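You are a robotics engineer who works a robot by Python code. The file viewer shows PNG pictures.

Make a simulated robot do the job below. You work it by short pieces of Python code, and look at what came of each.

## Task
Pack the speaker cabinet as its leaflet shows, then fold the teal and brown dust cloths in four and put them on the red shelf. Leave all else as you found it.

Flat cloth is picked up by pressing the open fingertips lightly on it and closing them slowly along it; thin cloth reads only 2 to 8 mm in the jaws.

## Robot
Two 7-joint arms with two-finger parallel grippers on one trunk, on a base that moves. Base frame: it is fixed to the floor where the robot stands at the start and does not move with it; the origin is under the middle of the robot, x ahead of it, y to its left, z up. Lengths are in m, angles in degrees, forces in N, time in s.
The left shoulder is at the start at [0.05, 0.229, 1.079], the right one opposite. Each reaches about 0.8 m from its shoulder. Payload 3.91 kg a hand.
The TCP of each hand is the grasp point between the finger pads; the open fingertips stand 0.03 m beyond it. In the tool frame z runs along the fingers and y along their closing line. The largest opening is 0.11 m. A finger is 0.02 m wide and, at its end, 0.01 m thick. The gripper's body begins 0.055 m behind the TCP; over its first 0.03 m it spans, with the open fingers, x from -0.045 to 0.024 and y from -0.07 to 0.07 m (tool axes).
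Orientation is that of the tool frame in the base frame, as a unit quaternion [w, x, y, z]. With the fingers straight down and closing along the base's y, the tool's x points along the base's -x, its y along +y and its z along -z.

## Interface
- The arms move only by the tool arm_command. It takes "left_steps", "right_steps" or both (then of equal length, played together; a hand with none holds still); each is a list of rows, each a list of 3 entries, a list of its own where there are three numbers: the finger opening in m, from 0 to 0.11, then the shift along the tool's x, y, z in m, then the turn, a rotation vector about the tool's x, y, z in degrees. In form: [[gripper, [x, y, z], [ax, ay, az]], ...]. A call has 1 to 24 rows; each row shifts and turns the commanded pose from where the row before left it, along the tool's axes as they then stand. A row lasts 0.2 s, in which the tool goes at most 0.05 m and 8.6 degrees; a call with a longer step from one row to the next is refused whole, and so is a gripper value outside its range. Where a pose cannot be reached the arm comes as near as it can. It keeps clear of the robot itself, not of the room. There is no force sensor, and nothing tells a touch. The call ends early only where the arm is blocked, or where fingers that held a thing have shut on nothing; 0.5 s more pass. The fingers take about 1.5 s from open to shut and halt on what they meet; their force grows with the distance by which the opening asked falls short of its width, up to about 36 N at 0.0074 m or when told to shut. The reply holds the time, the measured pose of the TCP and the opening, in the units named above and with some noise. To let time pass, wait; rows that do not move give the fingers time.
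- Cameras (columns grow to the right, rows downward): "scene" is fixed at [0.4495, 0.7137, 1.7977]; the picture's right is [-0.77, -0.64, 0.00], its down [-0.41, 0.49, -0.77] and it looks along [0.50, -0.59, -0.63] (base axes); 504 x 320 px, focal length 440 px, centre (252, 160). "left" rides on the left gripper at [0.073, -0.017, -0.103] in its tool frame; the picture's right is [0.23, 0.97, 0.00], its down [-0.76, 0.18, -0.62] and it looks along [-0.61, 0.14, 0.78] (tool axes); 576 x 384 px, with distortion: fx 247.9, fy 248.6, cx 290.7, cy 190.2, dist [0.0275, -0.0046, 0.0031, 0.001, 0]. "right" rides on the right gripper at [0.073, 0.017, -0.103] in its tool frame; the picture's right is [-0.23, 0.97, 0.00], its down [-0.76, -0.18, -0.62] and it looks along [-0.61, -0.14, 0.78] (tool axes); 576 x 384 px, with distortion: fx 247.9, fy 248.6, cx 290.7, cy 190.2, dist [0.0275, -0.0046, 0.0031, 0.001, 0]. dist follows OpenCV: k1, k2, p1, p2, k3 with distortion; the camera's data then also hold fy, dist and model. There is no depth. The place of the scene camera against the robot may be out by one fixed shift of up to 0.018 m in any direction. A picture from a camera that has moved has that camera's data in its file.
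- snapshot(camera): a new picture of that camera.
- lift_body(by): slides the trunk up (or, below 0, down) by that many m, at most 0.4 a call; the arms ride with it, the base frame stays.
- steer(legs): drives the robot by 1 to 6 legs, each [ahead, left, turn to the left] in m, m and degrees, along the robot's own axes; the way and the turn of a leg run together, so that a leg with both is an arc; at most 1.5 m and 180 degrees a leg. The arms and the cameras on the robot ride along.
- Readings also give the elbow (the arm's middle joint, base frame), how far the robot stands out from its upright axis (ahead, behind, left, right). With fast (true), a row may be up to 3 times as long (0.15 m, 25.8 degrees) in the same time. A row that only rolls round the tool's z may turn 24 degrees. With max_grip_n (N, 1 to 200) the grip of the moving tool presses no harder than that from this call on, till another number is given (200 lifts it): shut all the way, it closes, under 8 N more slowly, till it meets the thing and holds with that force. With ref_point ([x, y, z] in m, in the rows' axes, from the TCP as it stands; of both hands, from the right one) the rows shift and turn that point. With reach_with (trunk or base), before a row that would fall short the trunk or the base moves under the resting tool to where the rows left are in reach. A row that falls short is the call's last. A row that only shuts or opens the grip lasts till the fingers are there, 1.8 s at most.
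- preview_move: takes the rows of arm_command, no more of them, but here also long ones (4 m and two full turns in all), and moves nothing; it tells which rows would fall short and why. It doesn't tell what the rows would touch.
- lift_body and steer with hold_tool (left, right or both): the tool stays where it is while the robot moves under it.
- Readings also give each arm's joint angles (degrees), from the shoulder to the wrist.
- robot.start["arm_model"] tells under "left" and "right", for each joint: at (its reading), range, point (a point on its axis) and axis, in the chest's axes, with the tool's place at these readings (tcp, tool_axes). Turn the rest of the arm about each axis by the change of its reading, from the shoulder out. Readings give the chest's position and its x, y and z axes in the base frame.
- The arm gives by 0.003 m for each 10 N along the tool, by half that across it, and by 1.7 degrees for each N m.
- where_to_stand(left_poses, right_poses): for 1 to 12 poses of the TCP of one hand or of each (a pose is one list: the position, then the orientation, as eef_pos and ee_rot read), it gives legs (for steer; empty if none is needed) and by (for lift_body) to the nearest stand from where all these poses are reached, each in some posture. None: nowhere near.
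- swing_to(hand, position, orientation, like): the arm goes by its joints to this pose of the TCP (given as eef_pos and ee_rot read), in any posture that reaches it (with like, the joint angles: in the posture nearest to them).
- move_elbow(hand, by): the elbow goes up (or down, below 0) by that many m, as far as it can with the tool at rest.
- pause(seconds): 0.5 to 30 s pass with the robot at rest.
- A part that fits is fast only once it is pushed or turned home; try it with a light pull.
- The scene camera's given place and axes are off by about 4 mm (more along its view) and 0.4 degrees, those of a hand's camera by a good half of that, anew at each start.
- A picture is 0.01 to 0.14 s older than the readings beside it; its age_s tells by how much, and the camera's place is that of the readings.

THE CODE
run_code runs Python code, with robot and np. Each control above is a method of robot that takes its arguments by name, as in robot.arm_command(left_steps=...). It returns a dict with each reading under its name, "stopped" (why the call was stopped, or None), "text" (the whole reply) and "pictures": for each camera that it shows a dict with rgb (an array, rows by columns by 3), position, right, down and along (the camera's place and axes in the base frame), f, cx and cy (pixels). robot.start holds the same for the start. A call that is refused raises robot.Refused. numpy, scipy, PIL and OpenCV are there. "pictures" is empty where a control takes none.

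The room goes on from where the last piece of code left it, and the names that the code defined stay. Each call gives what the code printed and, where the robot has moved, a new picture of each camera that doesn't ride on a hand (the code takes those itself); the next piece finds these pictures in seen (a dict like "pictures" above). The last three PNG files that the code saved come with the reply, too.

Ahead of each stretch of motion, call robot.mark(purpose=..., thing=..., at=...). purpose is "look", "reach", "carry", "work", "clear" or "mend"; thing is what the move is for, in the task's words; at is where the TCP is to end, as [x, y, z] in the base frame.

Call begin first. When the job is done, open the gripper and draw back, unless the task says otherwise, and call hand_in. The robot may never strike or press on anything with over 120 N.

Request:
begin()

```text
The code runs in /workdir/runs/start0.
time: 0.0
left_eef_pos: [0.4014, 0.1134, 1.0814]
left_ee_rot: [-0.003, -0.001, 1.0, 0.0]
left_opening: 0.1099
left_joint angles: [133.6, 31.4, -109.0, 101.2, -53.0, 89.4, -116.7]
left_elbow: [0.253, 0.3739, 1.263]
right_eef_pos: [0.3918, -0.2742, 1.0094]
right_ee_rot: [-0.001, -0.004, 1.0, -0.003]
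right_opening: 0.1099
right_joint angles: [-18.6, 143.5, 18.8, 114.1, -44.7, 65.3, -148.6]
right_elbow: [0.149, -0.408, 1.313]
trunk travel left (down, up): [-0.299, 0.204]
robot x, y, heading: [0.0013, 0.0021, 0.1]
stands out: [0.45, 0.3, 0.44, 0.48]
chest position: [0.0, -0.0001, 1.0788]
chest axes: [[1.0, 0.0, 0.0], [0.0, 1.0, 0.0], [0.0, 0.0, 1.0]]
at 0 s; pictures: scene
```

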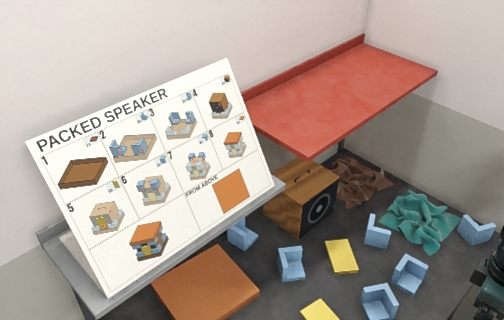

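```python
from PIL import Image
import cv2, os
print(os.getcwd())
def save(p,name,scale=1):
    im=Image.fromarray(p['rgb'])
    if scale!=1: im=im.resize((int(im.width*scale),int(im.height*scale)),Image.LANCZOS)
    im.save(name)
P0={}
for c in ['scene','left','right']:
    r=robot.snapshot(camera=c)
    p=r['pictures'][c]; P0[c]=p
    print({k:v for k,v in p.items() if k!='rgb'})
    save(p,c+'.png',3 if c=='scene' else 2)
print(robot.start.keys())
print(robot.start['arm_model'])
print(r['text'])
```

```text
/workdir/runs/start0
{'position': array([0.4495, 0.7137, 1.7977]), 'right': array([-0.7681, -0.6403,  0.    ]), 'down': array([-0.4061,  0.4871, -0.7732]), 'along': array([ 0.4951, -0.5939, -0.6342]), 'f': 439.6, 'cx': 252.0, 'cy': 160.0, 'age_s': 0.043}
{'position': array([0.3297, 0.096 , 1.1841]), 'right': array([-0.2282,  0.9736,  0.0025]), 'down': array([0.7656, 0.1778, 0.6182]), 'along': array([ 0.6015,  0.1429, -0.786 ]), 'f': 247.9, 'cx': 290.7, 'cy': 190.2, 'fy': 248.6, 'dist': array([ 0.0275, -0.0046,  0.0031,  0.001 ,  0.    ]), 'model': 'radial', 'age_s': 0.014}
{'position': array([ 0.3192, -0.2574,  1.1123]), 'right': array([ 0.2187,  0.9758, -0.0038]), 'down': array([ 0.764 , -0.1688,  0.6228]), 'along': array([ 0.6071, -0.1391, -0.7824]), 'f': 247.9, 'cx': 290.7, 'cy': 190.2, 'fy': 248.6, 'dist': array([ 0.0275, -0.0046,  0.0031,  0.001 ,  0.    ]), 'model': 'radial', 'age_s': 0.016}
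dict_keys(['stopped', 'text', 'time', 'left_eef_pos', 'left_ee_rot', 'left_opening', 'left_joint angles', 'left_elbow', 'right_eef_pos', 'right_ee_rot', 'right_opening', 'right_joint angles', 'right_elbow', 'trunk travel left (down, up)', 'robot x, y, heading', 'stands out', 'chest position', 'chest axes', 'pictures', 'arm_model'])
{'left': {'at': [133.61, 31.37, -109.04, 101.21, -52.95, 89.42, -116.69], 'range': [[-66.0, 170.0], [-23.0, 147.0], [-147.0, 147.0], [2.0, 144.0], [-164.0, 164.0], [-115.0, 115.0], [-172.0, 172.0]], 'point': [[0.05, 0.1646, 0.0], [0.05, 0.229, 0.0], [0.1075, 0.2774, 0.0548], [0.2533, 0.3742, 0.1846], [0.3109, 0.2956, 0.1953], [0.4027, 0.1134, 0.1926], [0.4023, 0.1134, 0.1376]], 'axis': [[0.0, -1.0, 0.0], [-0.6897, 0.0, 0.7241], [-0.6182, -0.5205, -0.5889], [0.529, 0.2785, -0.8016], [-0.45, 0.8929, 0.0133], [0.8929, 0.4501, -0.0059], [0.0067, -0.0002, 1.0]], 'slides': [False, False, False, False, False, False, False], 'tcp': [0.4014, 0.1135, 0.0026], 'tool_axes': [[-1.0, -0.0011, 0.0067], [-0.0011, 1.0, 0.0002], [-0.0067, 0.0002, -1.0]]}, 'right': {'at': [-18.57, 143.52, 18.75, 114.1, -44.72, 65.32, -148.57], 'range': [[-66.0, 170.0], [-23.0, 147.0], [-147.0, 147.0], [2.0, 144.0], [-164.0, 164.0], [-115.0, 115.0], [-172.0, 172.0]], 'point': [[0.05, -0.1646, 0.0], [0.05, -0.229, 0.0], [0.0738, -0.2843, 0.0709], [0.1486, -0.4081, 0.2339], [0.235, -0.3709, 0.2064], [0.3922, -0.2733, 0.1205], [0.3921, -0.2735, 0.0655]], 'axis': [[0.0, -1.0, 0.0], [-0.9479, 0.0, 0.3185], [0.2561, -0.5945, 0.7622], [-0.1255, 0.7614, 0.636], [0.7704, 0.4787, -0.4211], [-0.529, 0.8486, -0.0031], [-0.0016, -0.0046, -1.0]], 'slides': [False, False, False, False, False, False, False], 'tcp': [0.3919, -0.2741, -0.0695], 'tool_axes': [[-1.0, -0.0089, 0.0017], [-0.009, 0.9999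, -0.0046], [-0.0016, -0.0046, -1.0]]}}
taken
at 0 s; pictures: scene.png, left.png, right.png
```

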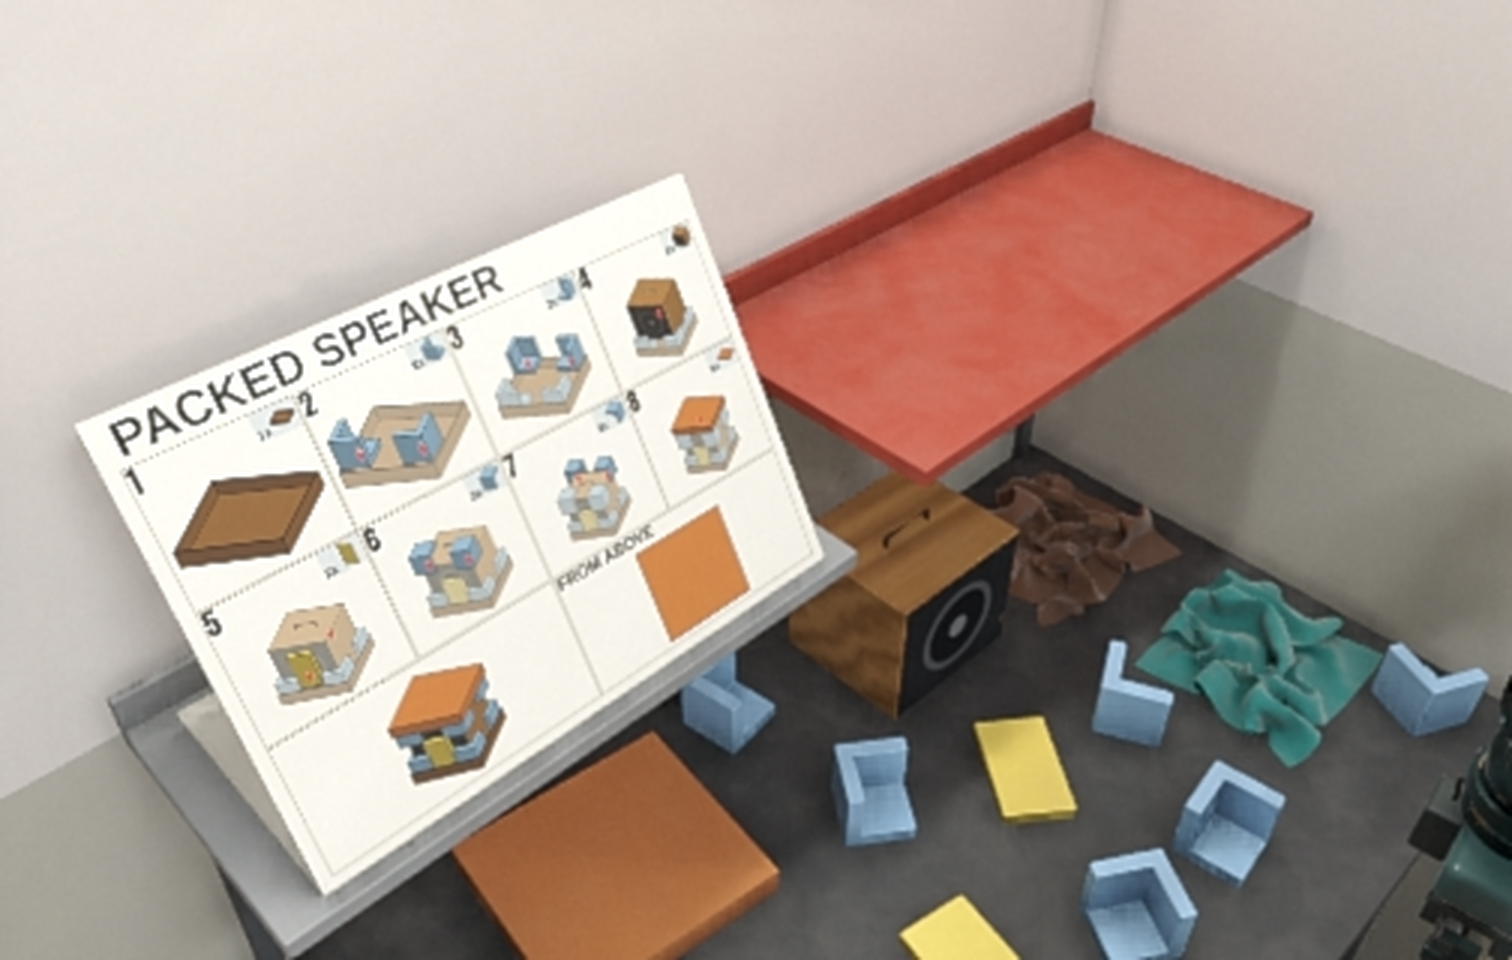

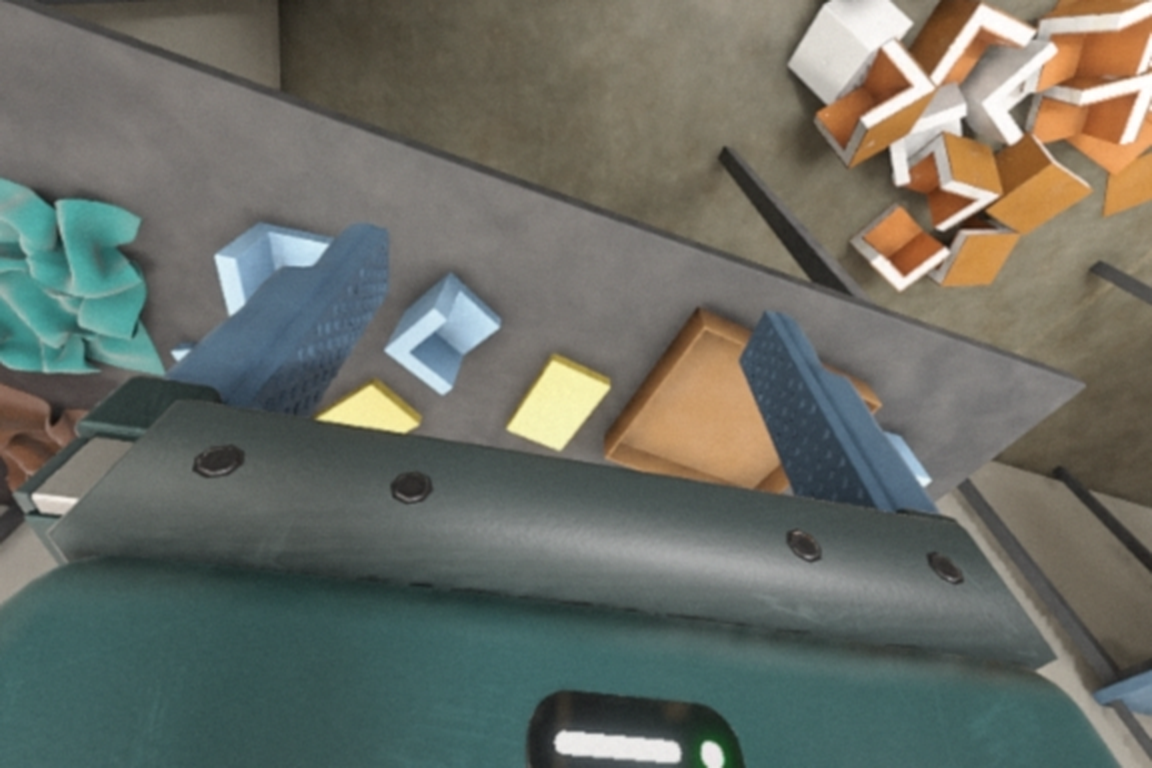

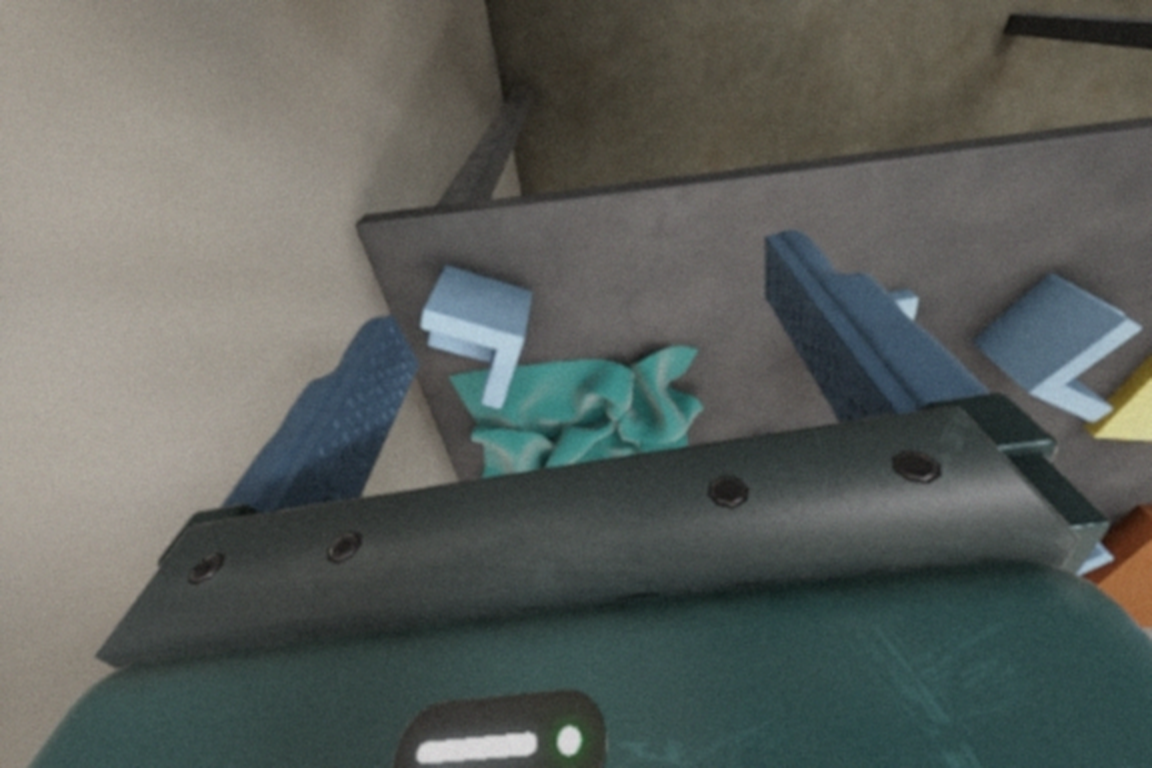

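```python
ims=[robot.snapshot(camera='scene')['pictures']['scene']['rgb'].astype(float) for i in range(12)]
S=np.mean(ims,0).astype(np.uint8)
print(np.std(ims,0).mean())
src=np.float32([[75/3,424/3],[682/3,173/3],[825/3,556/3],[328/3,894/3]])
W,H=1500,1100
M=cv2.getPerspectiveTransform(src-0.33,np.float32([[0,0],[W,0],[W,H],[0,H]]))
out=cv2.warpPerspective(S,M,(W,H),flags=cv2.INTER_LANCZOS4)
Image.fromarray(out).save('leaf.png')
Image.fromarray(S[120:320,150:504]).resize((354*4,800),Image.LANCZOS).save('table.png')
```

```text
0.7512718439942109
at 0 s; pictures: leaf.png, table.png
```

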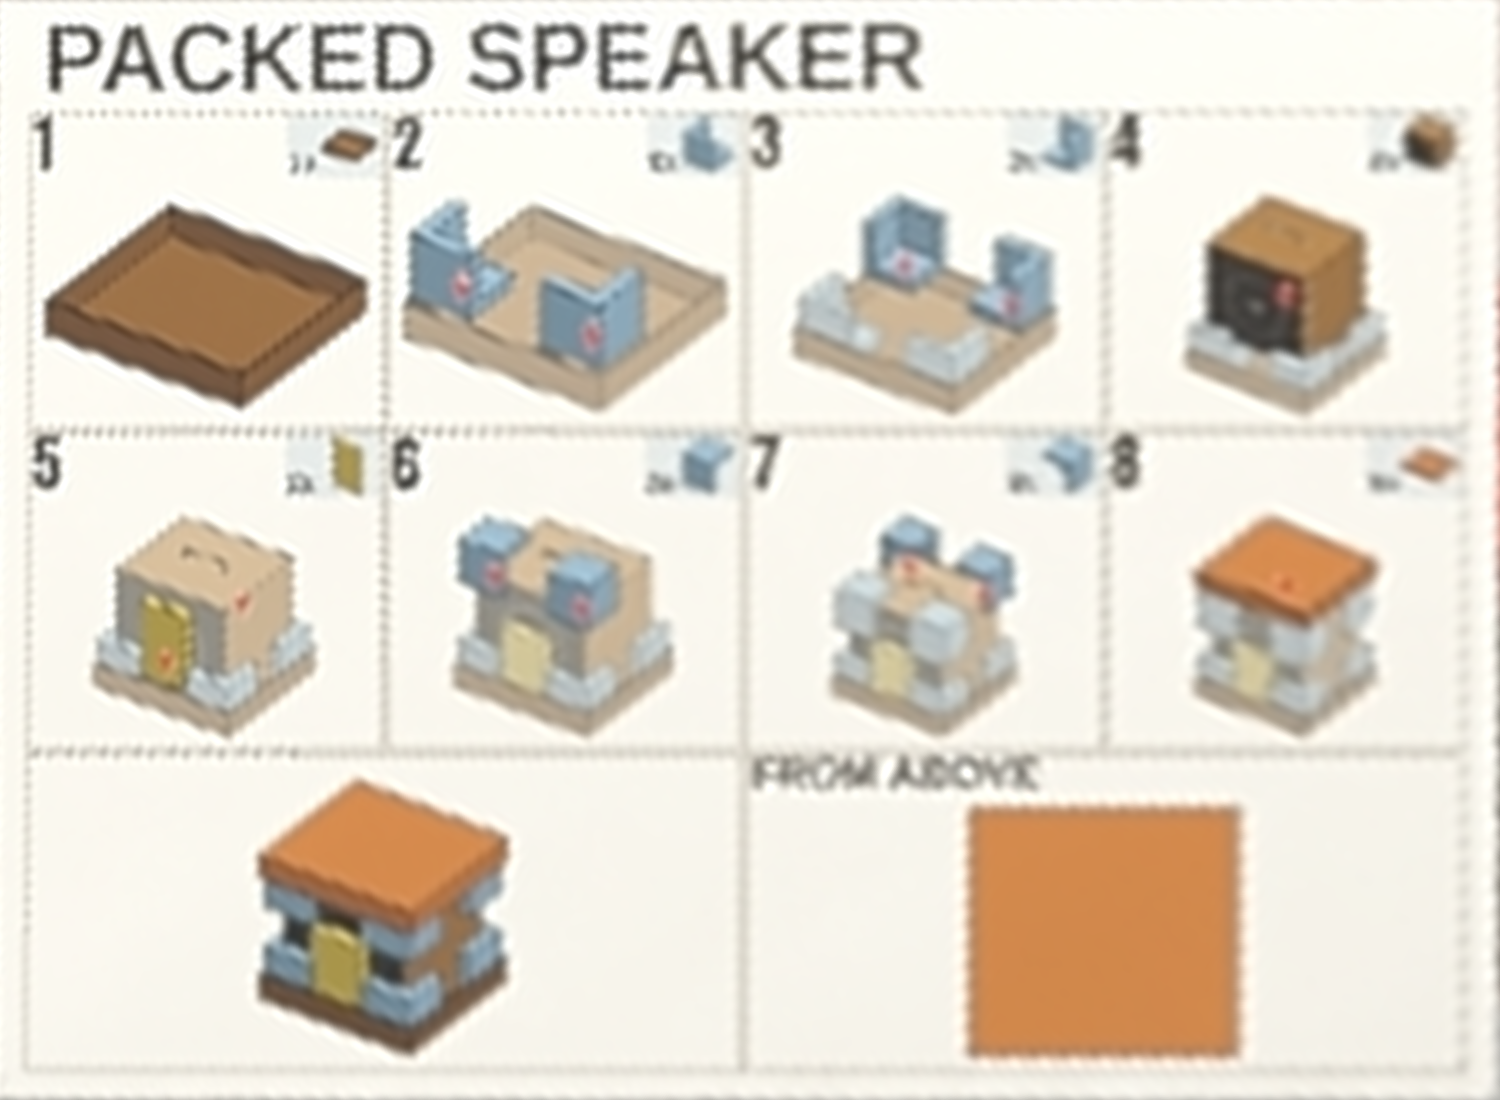

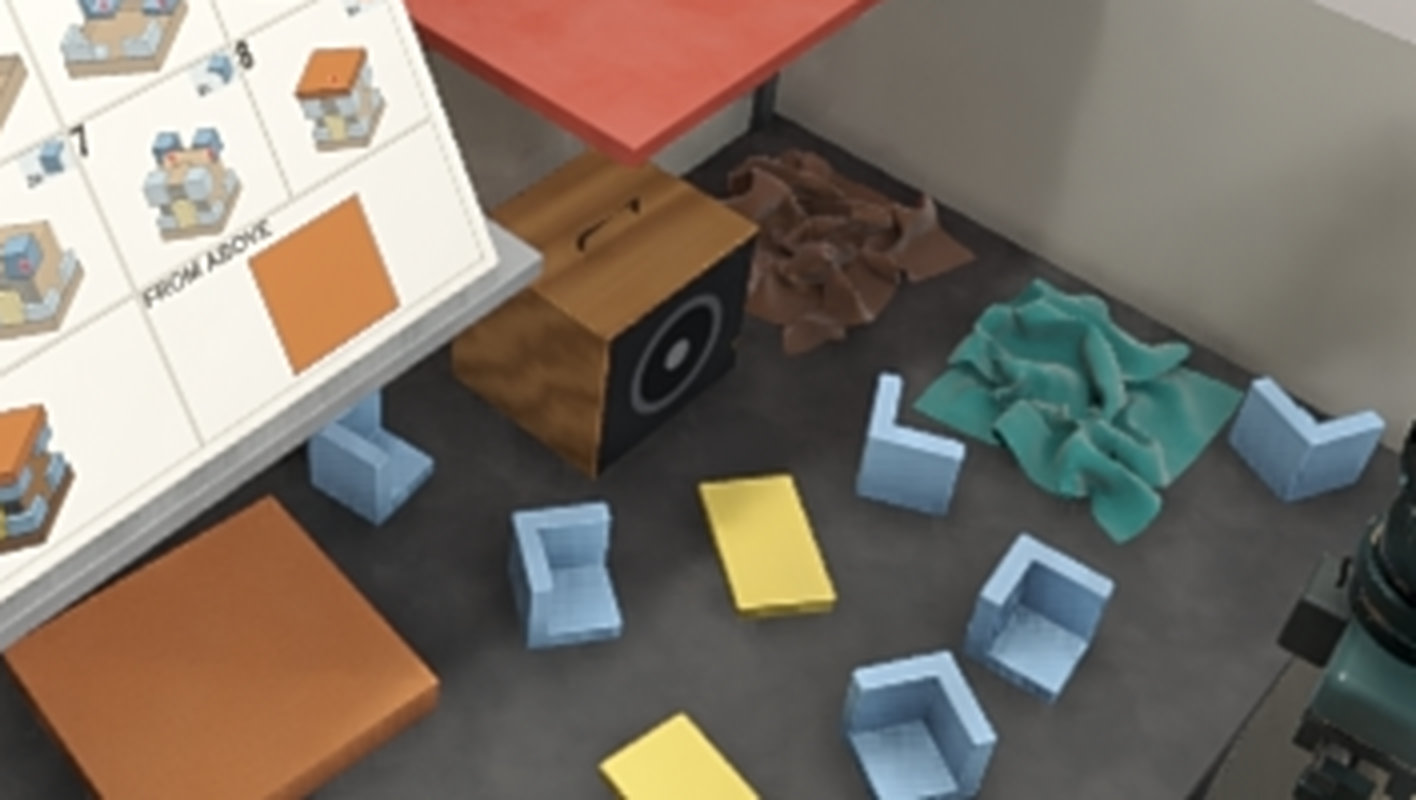

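```python
from scipy.spatial.transform import Rotation as Rot
from scipy.optimize import least_squares
def camR(p): return np.array([p['right'],p['down'],p['along']],float)
def Kd(p):
    K=np.array([[p['f'],0,p['cx']],[0,p.get('fy',p['f']),p['cy']],[0,0,1.]])
    d=np.array(p.get('dist',np.zeros(5)),float)
    return K,d
def ray(p,uv):
    K,d=Kd(p)
    n=cv2.undistortPoints(np.array(uv,float).reshape(-1,1,2),K,d).reshape(-1,2)
    v=np.c_[n,np.ones(len(n))]@camR(p)
    v/=np.linalg.norm(v,axis=1)[:,None]
    return v if np.ndim(uv)>1 else v[0]
def onz(p,uv,z):
    v=ray(p,uv); o=np.array(p['position'])
    t=(z-o[2])/v[...,2]
    return o+v*np.asarray(t)[...,None]
def proj(p,X):
    X=np.array(X,float); sh=X.shape[:-1]
    c=(X.reshape(-1,3)-p['position'])@camR(p).T
    K,d=Kd(p)
    z=np.where(c[:,2]>1e-4,c[:,2],1e-4)
    x=c[:,0]/z;y=c[:,1]/z;r2=x*x+y*y
    r2c=np.minimum(r2,6)
    k=1+d[0]*r2c+d[1]*r2c*r2c
    xd=x*k+2*d[2]*x*y+d[3]*(r2c+2*x*x); yd=y*k+d[2]*(r2c+2*y*y)+2*d[3]*x*y
    return np.stack([K[0,0]*xd+K[0,2],K[1,1]*yd+K[1,2]],-1).reshape(sh+(2,))
def tri(obs):
    A=np.zeros((3,3));b=np.zeros(3)
    for p,uv in obs:
        v=ray(p,uv);Q=np.eye(3)-np.outer(v,v);A+=Q;b+=Q@p['position']
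    X=np.linalg.solve(A,b)
    return X,[np.round(proj(p,X)-uv,1) for p,uv in obs]
def crop(p,box,s,name,grid=10):
    from PIL import ImageDraw
    rgb=p['rgb'] if isinstance(p,dict) else p
    x0,y0,x1,y1=box
    im=Image.fromarray(rgb[y0:y1,x0:x1]).resize(((x1-x0)*s,(y1-y0)*s),Image.BICUBIC)
    d=ImageDraw.Draw(im)
    if grid:
        for x in range((x0//grid+1)*grid,x1,grid):
            X=(x-x0+.5)*s; d.line([X,0,X,8],fill=(255,0,0)); d.text((X-8,9),str(x),fill=(255,255,0))
            for y in range((y0//grid+1)*grid,y1,grid):
                Y=(y-y0+.5)*s; d.ellipse([X-1,Y-1,X+1,Y+1],fill=(255,0,0))
        for y in range((y0//grid+1)*grid,y1,grid):
            Y=(y-y0+.5)*s; d.line([0,Y,8,Y],fill=(255,0,0)); d.text((10,Y-5),str(y),fill=(255,255,0))
    im.save(name); return im
def avgsnap(c,n=6):
    ps=[robot.snapshot(camera=c)['pictures'][c] for i in range(n)]
    p=dict(ps[-1]); p['rgb']=np.mean([q['rgb'].astype(float) for q in ps],0).round().astype(np.uint8)
    for k in ['position','right','down','along']: p[k]=np.mean([q[k] for q in ps],0)
    return p
for c in P0: P0[c]=avgsnap(c,8)
crop(P0['scene'],(260,200,420,320),9,'a.png')
crop(P0['left'],(90,100,330,240),6,'b.png')
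crop(P0['left'],(290,130,490,270),7,'c.png')
```

```text
at 0 s; pictures: a.png, b.png, c.png
```

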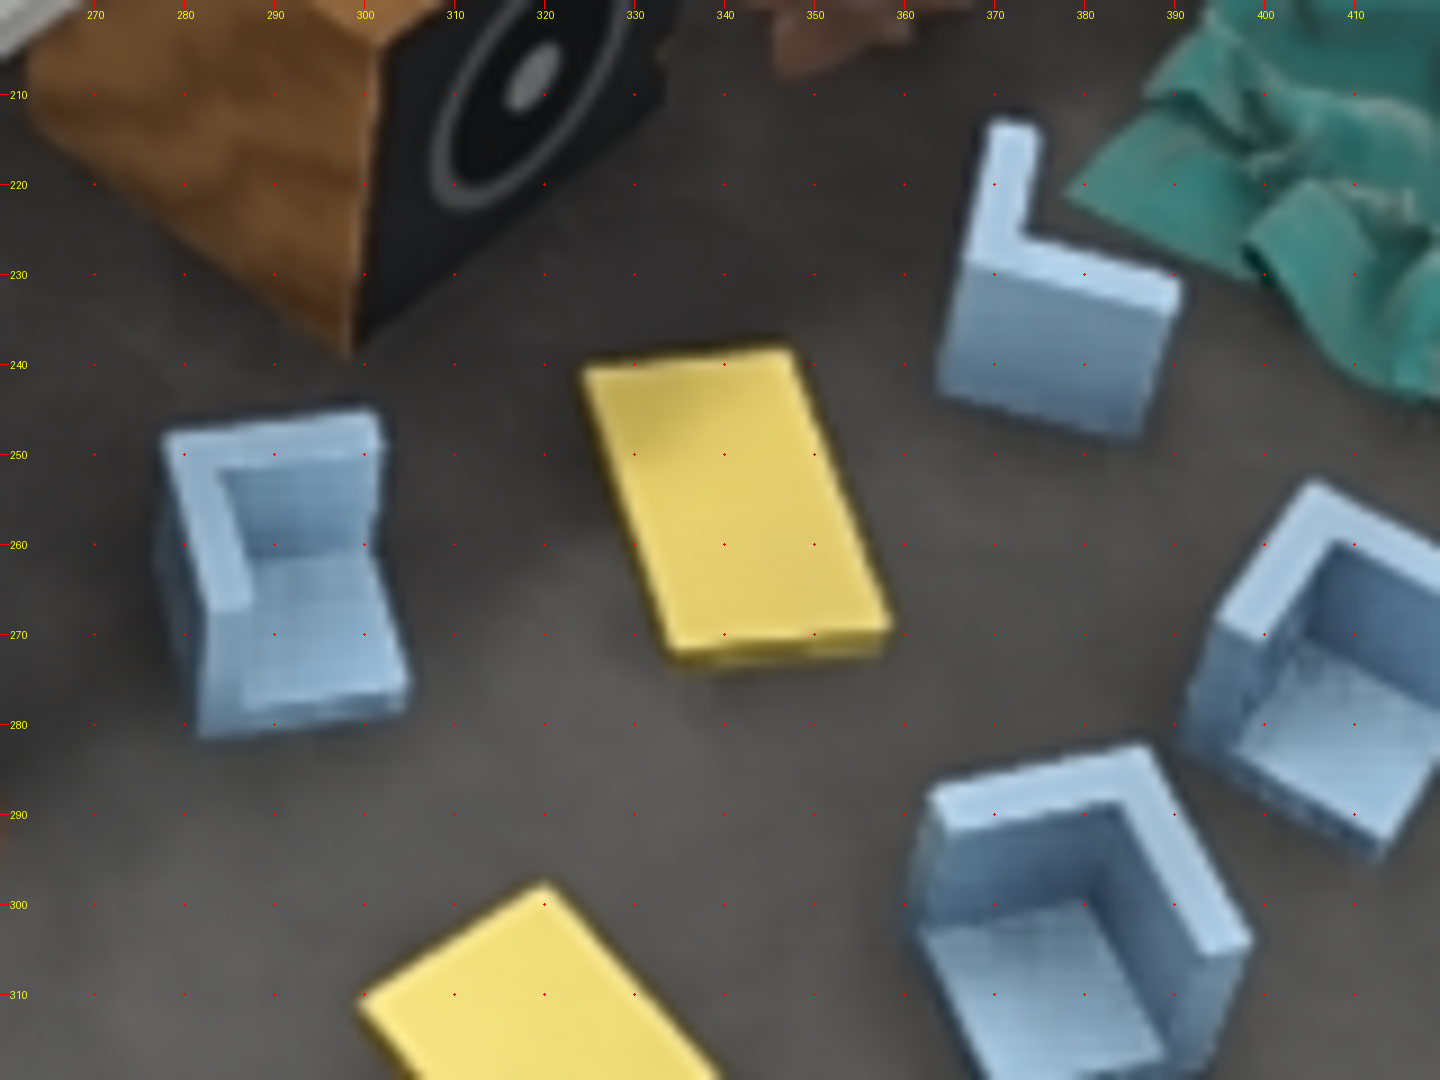

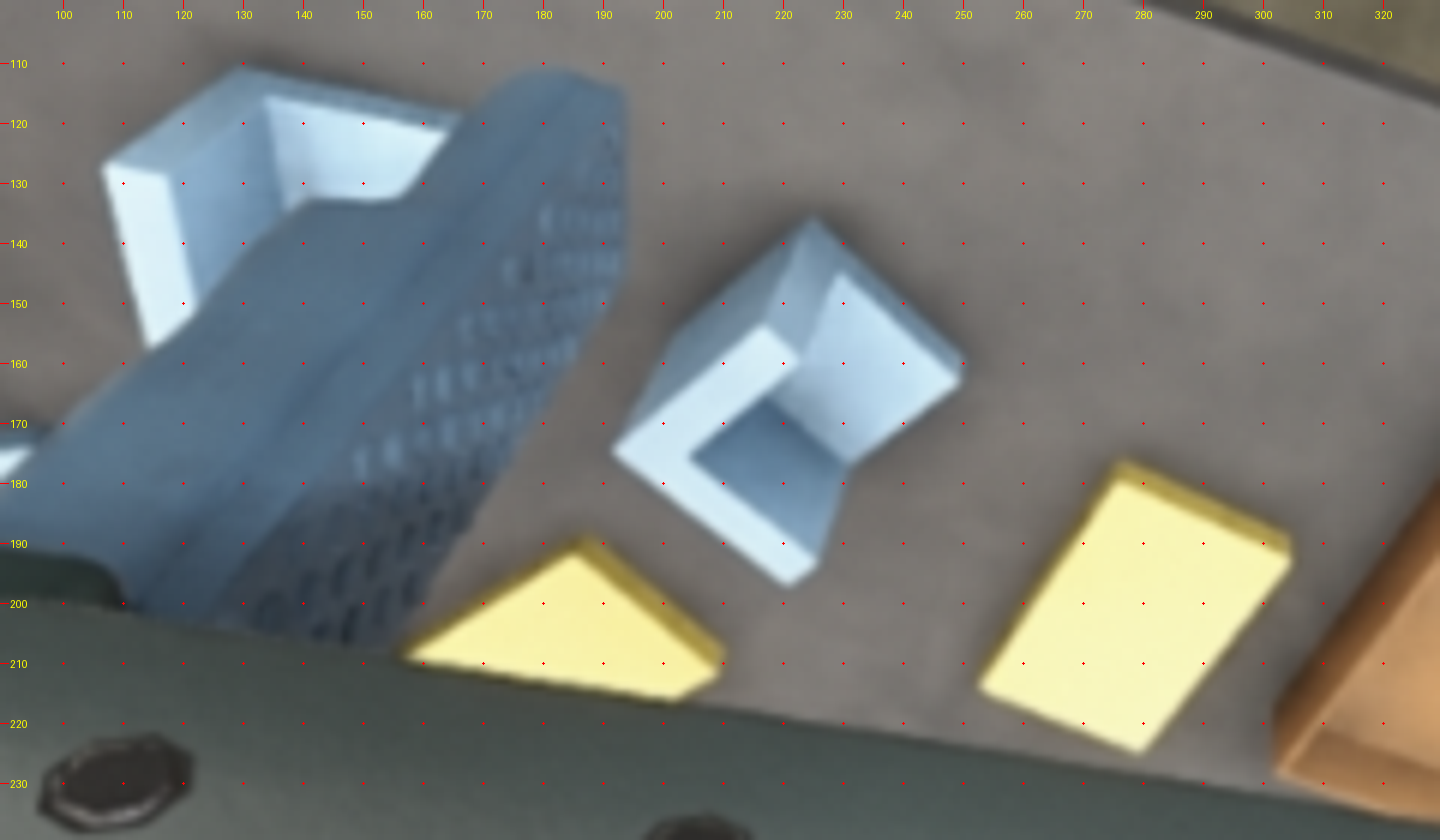

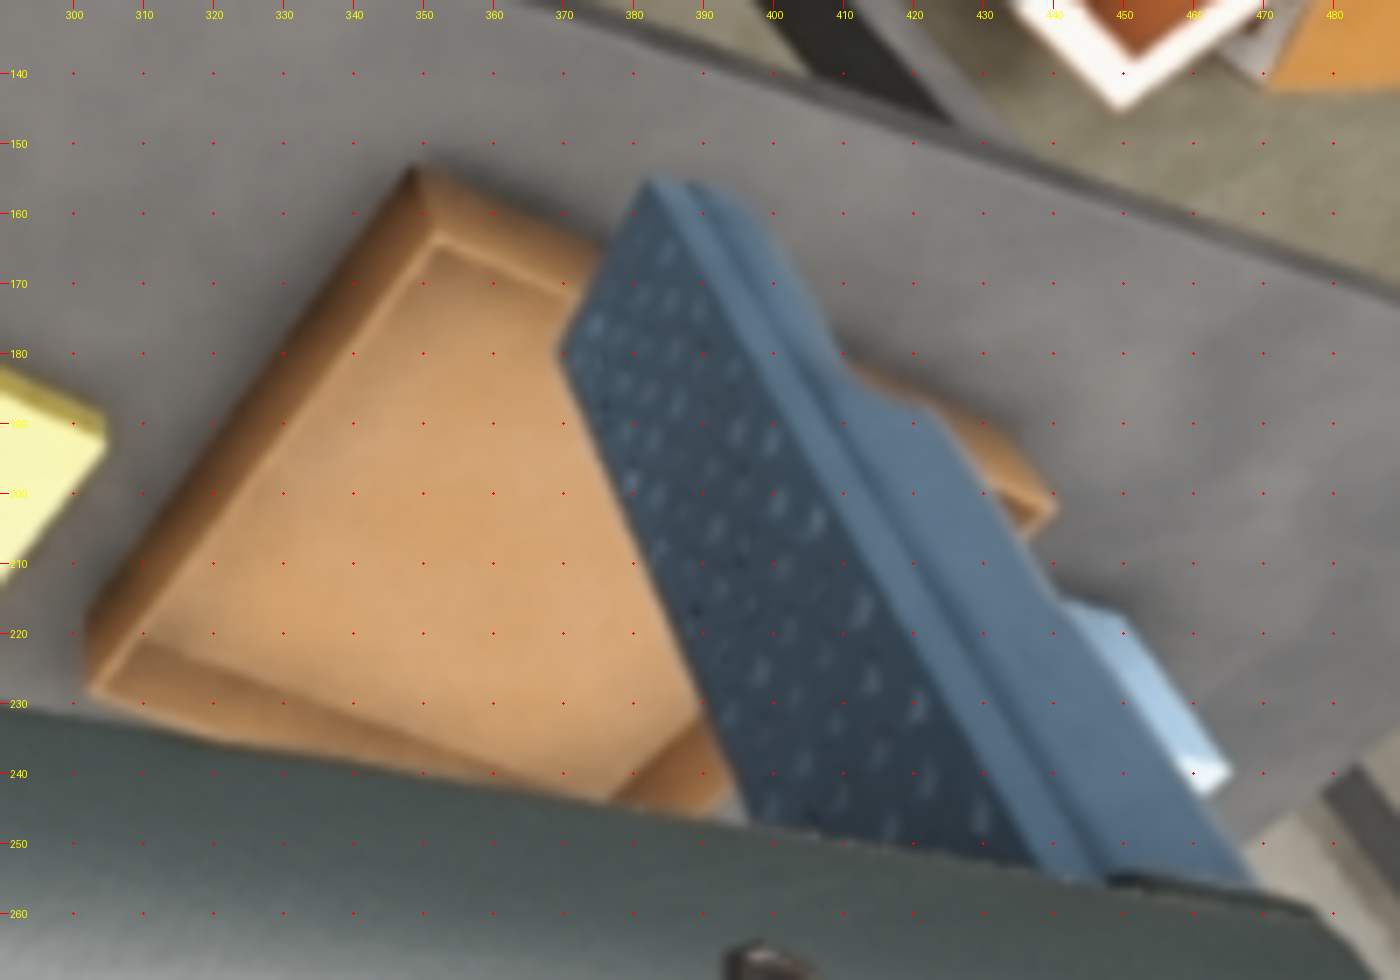

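```python
s,l,rr=P0['scene'],P0['left'],P0['right']
pairs={'padB1':((320,297.3),(252.5,213.8)),'padB2':((299,310.7),(279.5,225)),
'padA1':((358.6,269.3),(185.3,191.5)),'padA2':((334,271.8),(209.6,211.5)),
'c_top_outer':((386.7,282),(191.3,174.7)),'c_top_e1':((398.7,303.8),(217,153.3)),'c_top_e2':((362.5,287),(220.7,197.3)),
'c_in':((384,288.7),(204,175.5))}
for k,(a,b) in pairs.items():
    X,e=tri([(s,np.array(a)),(l,np.array(b))]); print(k,X.round(4),e)
def ortho(p,z,x0=0.15,x1=1.35,y0=-0.75,y1=0.75,res=0.001):
    xs=np.arange(x1,x0,-res); ys=np.arange(y1,y0,-res)
    G=np.stack(list(np.meshgrid(xs,ys,indexing='ij'))+[np.full((len(xs),len(ys)),z)],-1)
    uv=proj(p,G).astype(np.float32)
    im=cv2.remap(p['rgb'],uv[...,0],uv[...,1],cv2.INTER_CUBIC)
    from PIL import ImageDraw
    im=Image.fromarray(im); d=ImageDraw.Draw(im)
    st=0.1 if (x1-x0)>0.45 else 0.02
    for x in np.arange(np.ceil(x0/st)*st,x1,st):
        d.text((2,(x1-x)/res-5),'%.2f'%x,fill=(255,255,0))
        for y in np.arange(np.ceil(y0/st)*st,y1,st):
            X=(y1-y)/res;Y=(x1-x)/res; d.ellipse([X-1.5,Y-1.5,X+1.5,Y+1.5],fill=(255,0,0))
    for y in np.arange(np.ceil(y0/st)*st,y1,st): d.text(((y1-y)/res-10,2),'%.2f'%y,fill=(255,255,0))
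    return im
```

```text
padB1 [0.7319 0.0956 0.7821] [array([0.3, 3.8]), array([-3.3,  2.9])]
padB2 [0.7517 0.1625 0.783 ] [array([0.4, 3.6]), array([-2.8,  2.6])]
padA1 [ 0.7006 -0.0504  0.7793] [array([-0.1,  3.2]), array([-3.7,  2.5])]
padA2 [7.485e-01 7.000e-04 7.788e-01] [array([-0.1,  3.4]), array([-3.5,  2.6])]
c_top_outer [ 0.6113 -0.0204  0.8339] [array([0.1, 3.5]), array([-4.3,  3.1])]
c_top_e1 [0.5577 0.0213 0.8376] [array([0.8, 4.1]), array([-4.5,  4. ])]
c_top_e2 [0.6517 0.0321 0.8335] [array([0.2, 3.5]), array([-3.7,  3. ])]
c_in [0.6075 0.0016 0.8341] [array([0.2, 3.3]), array([-3.8,  2.9])]
at 0 s; pictures: none, as the robot has not moved
```

```python
crop(P0['right'],(420,110,576,240),8,'a.png')
crop(P0['right'],(170,90,370,250),6,'b.png')
crop(P0['left'],(0,70,140,260),6,'c.png')
```

```text
at 0 s; pictures: a.png, b.png, c.png
```

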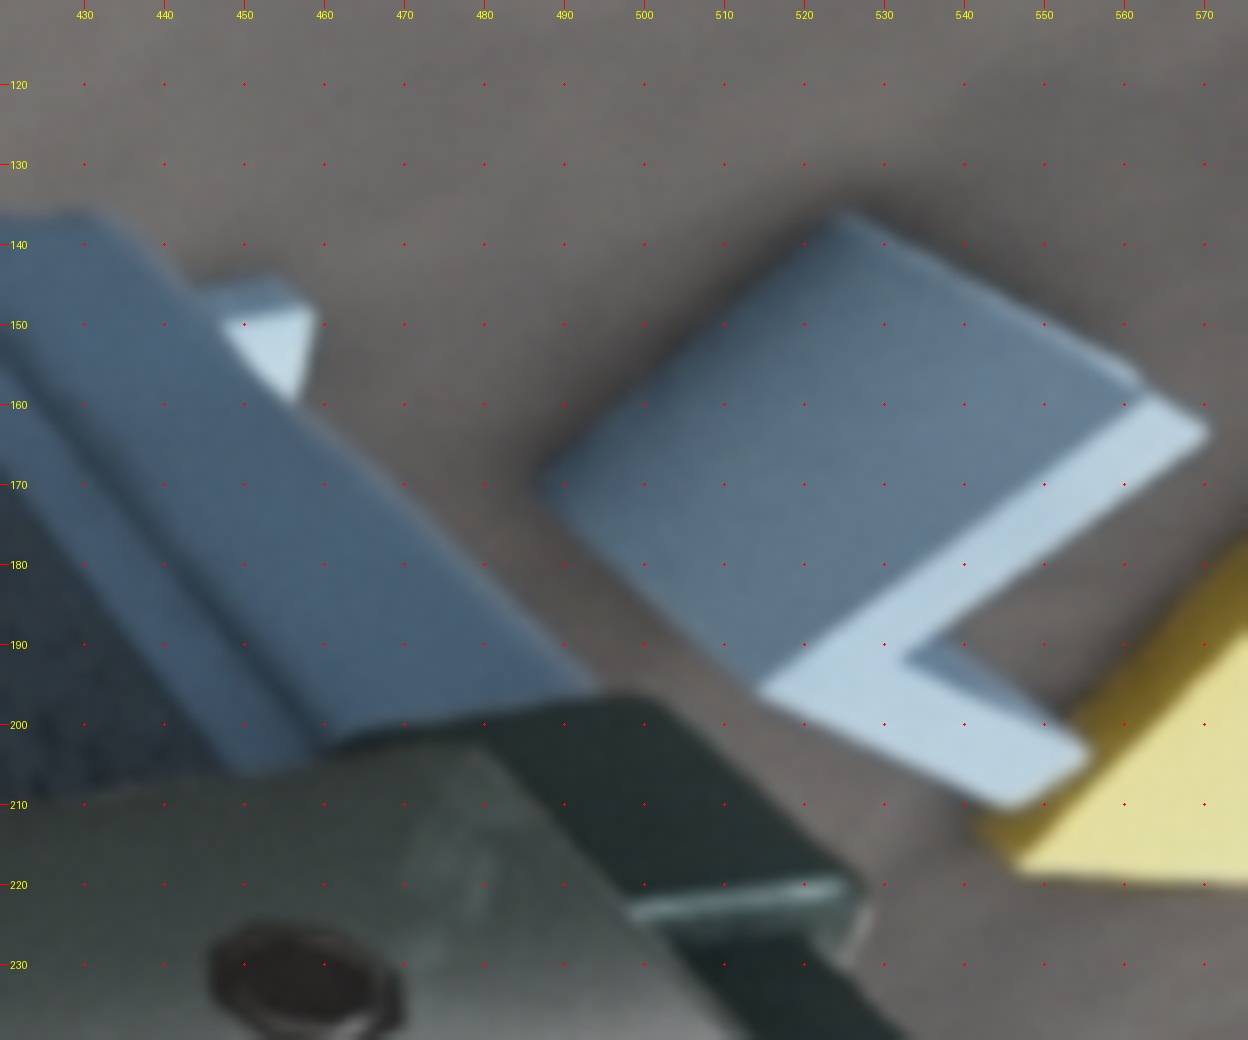

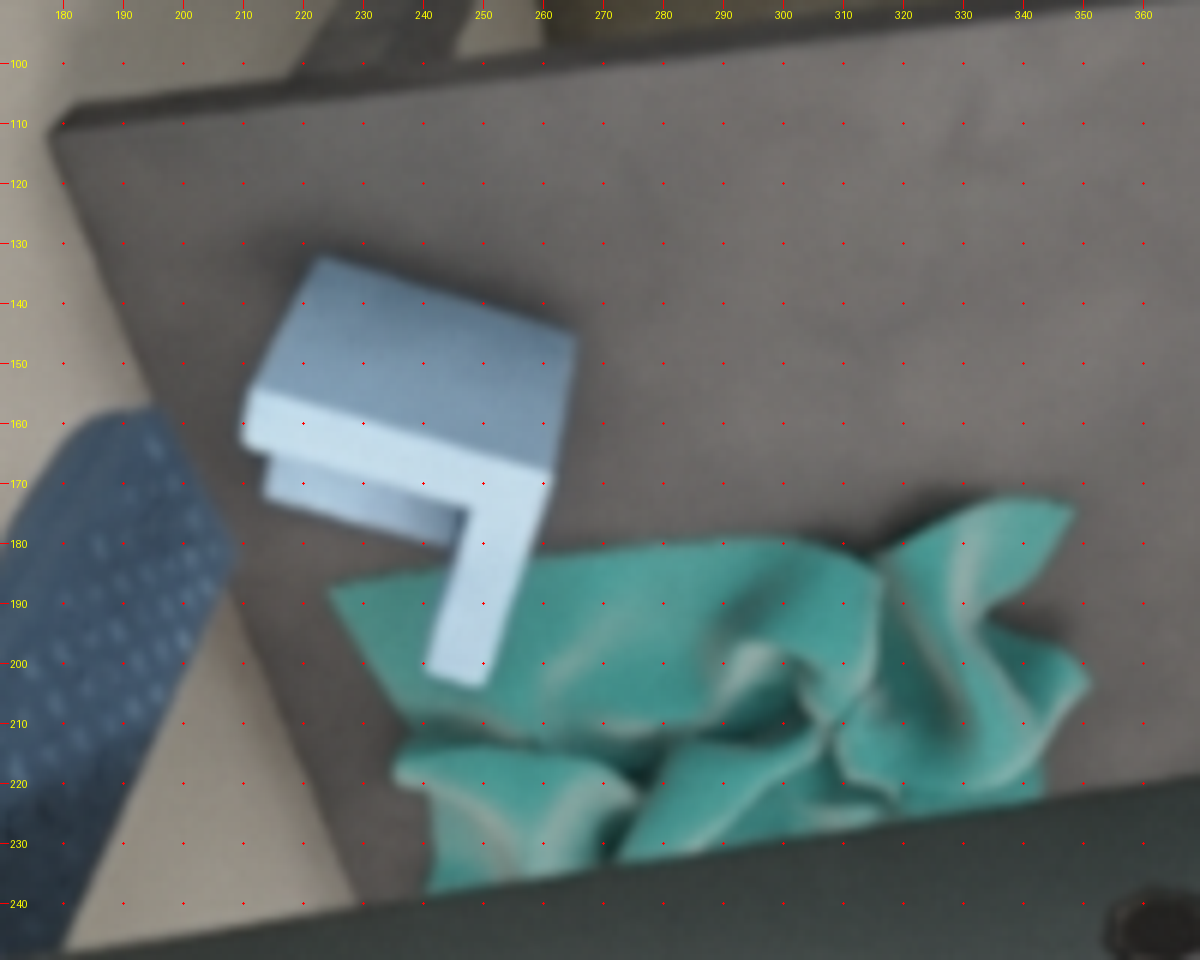

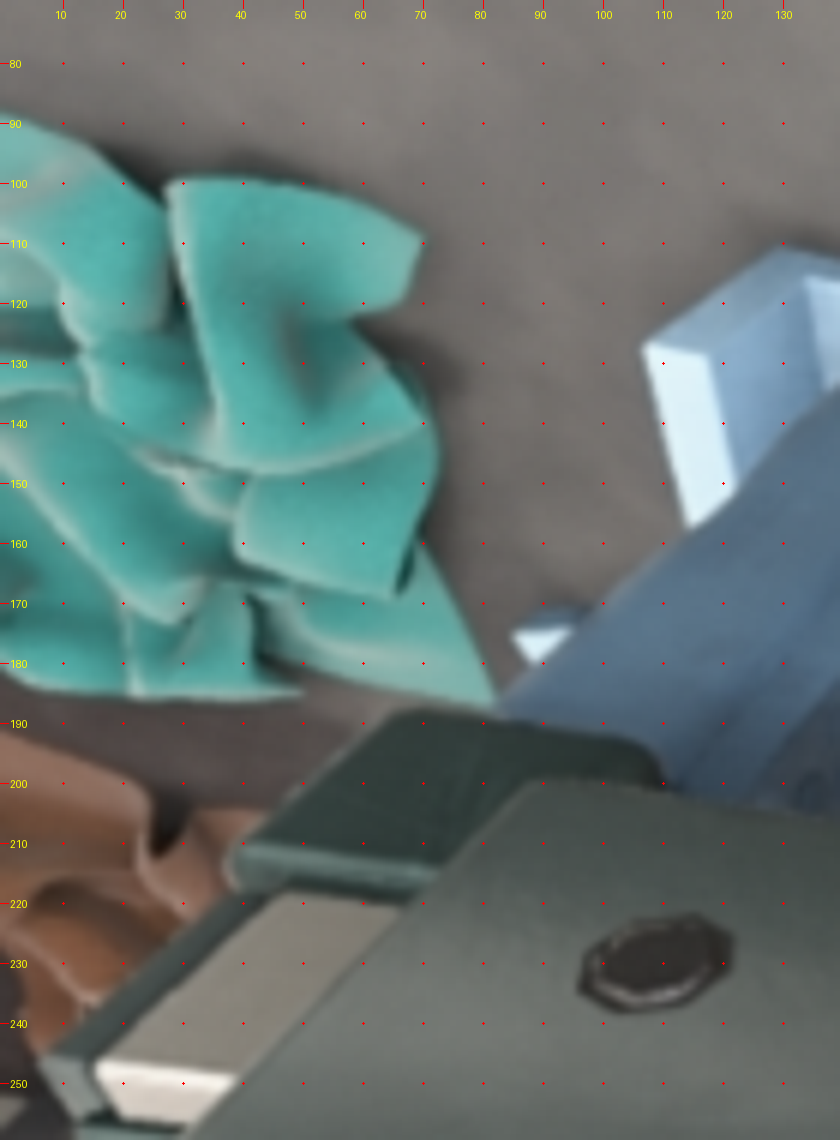

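```python
lr={'c_top_outer':((191.3,174.7),(514,195.7),(386.7,282)),'c_e1':((217,153.3),(563.5,158.8),(398.7,303.8)),'c_e2':((220.7,197.3),(546,211),(362.5,287)),
'c_in':((204,175.5),(532,192),(384,288.7)),'c_bot':((225,135.3),(524.5,135.3),None),'teal':((70.3,109),(348.5,174.5),None)}
XX={}
for k,(a,b,c) in lr.items():
    X,e=tri([(l,np.array(a)),(rr,np.array(b))]); XX[k]=X; print(k,X.round(4),e, None if c is None else (proj(s,X)-c).round(1))
```

```text
c_top_outer [ 0.5971 -0.0105  0.8453] [array([-0.5,  1.3]), array([-0.1, -1.7])] [4.4 6.5]
c_e1 [0.5471 0.0287 0.8443] [array([-0.5,  1.3]), array([ 0.1, -1.8])] [4.2 7.1]
c_e2 [0.6354 0.0396 0.846 ] [array([-0.6,  1.4]), array([-0.1, -1.9])] [5.4 6.2]
c_in [0.5944 0.0098 0.8454] [array([-0.6,  1.5]), array([-0. , -1.9])] [4.4 5.8]
c_bot [0.5469 0.0283 0.7814] [array([-0.4,  1.1]), array([ 0.1, -1.5])] None
teal [ 0.5585 -0.2175  0.783 ] [array([-0.8,  2.3]), array([-0. , -2.4])] None
at 0 s; pictures: none, as the robot has not moved
```

```python
TZ=0.78
pts=[(XX[k],lr[k][2]) for k in lr if lr[k][2]]
# more points: on-table via hand cams
for a,b,z in [((320,297.3),(252.5,213.8),0.792),((299,310.7),(279.5,225),0.792),((358.6,269.3),(185.3,191.5),0.792),((334,271.8),(209.6,211.5),0.792)]:
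    pts.append((onz(l,b,z),a))
for a,b,z in [((412.3,189.5),None,0)]: pass
pts.append((onz(rr,(261.5,168),0.844),(1437/3-.33,672/3-.33)))
def f(x):
    q=dict(s); q['position']=s['position']+x
    return np.concatenate([proj(q,X)-np.array(uv) for X,uv in pts[:-1]]+[x/0.02])
sol=least_squares(f,np.zeros(3)); print(sol.x,f(sol.x).round(1))
SH=sol.x
def fixs(p):
    q=dict(p); q['position']=np.array(robot.start['pictures']['scene']['position'])+SH; return q
s2=fixs(s)
ortho(s2,TZ).save('a.png'); ortho(l,TZ).save('b.png'); ortho(rr,TZ).save('c.png')
```

```text
[-0.01373661 -0.01047966 -0.02840097] [-0.4 -0.5 -0.6  0.2  0.2 -0.8 -0.4 -1.2  0.4  1.   0.1  0.3  0.1  0.5
  0.7  0.7 -0.7 -0.5 -1.4]
at 0 s; pictures: a.png, b.png, c.png
```

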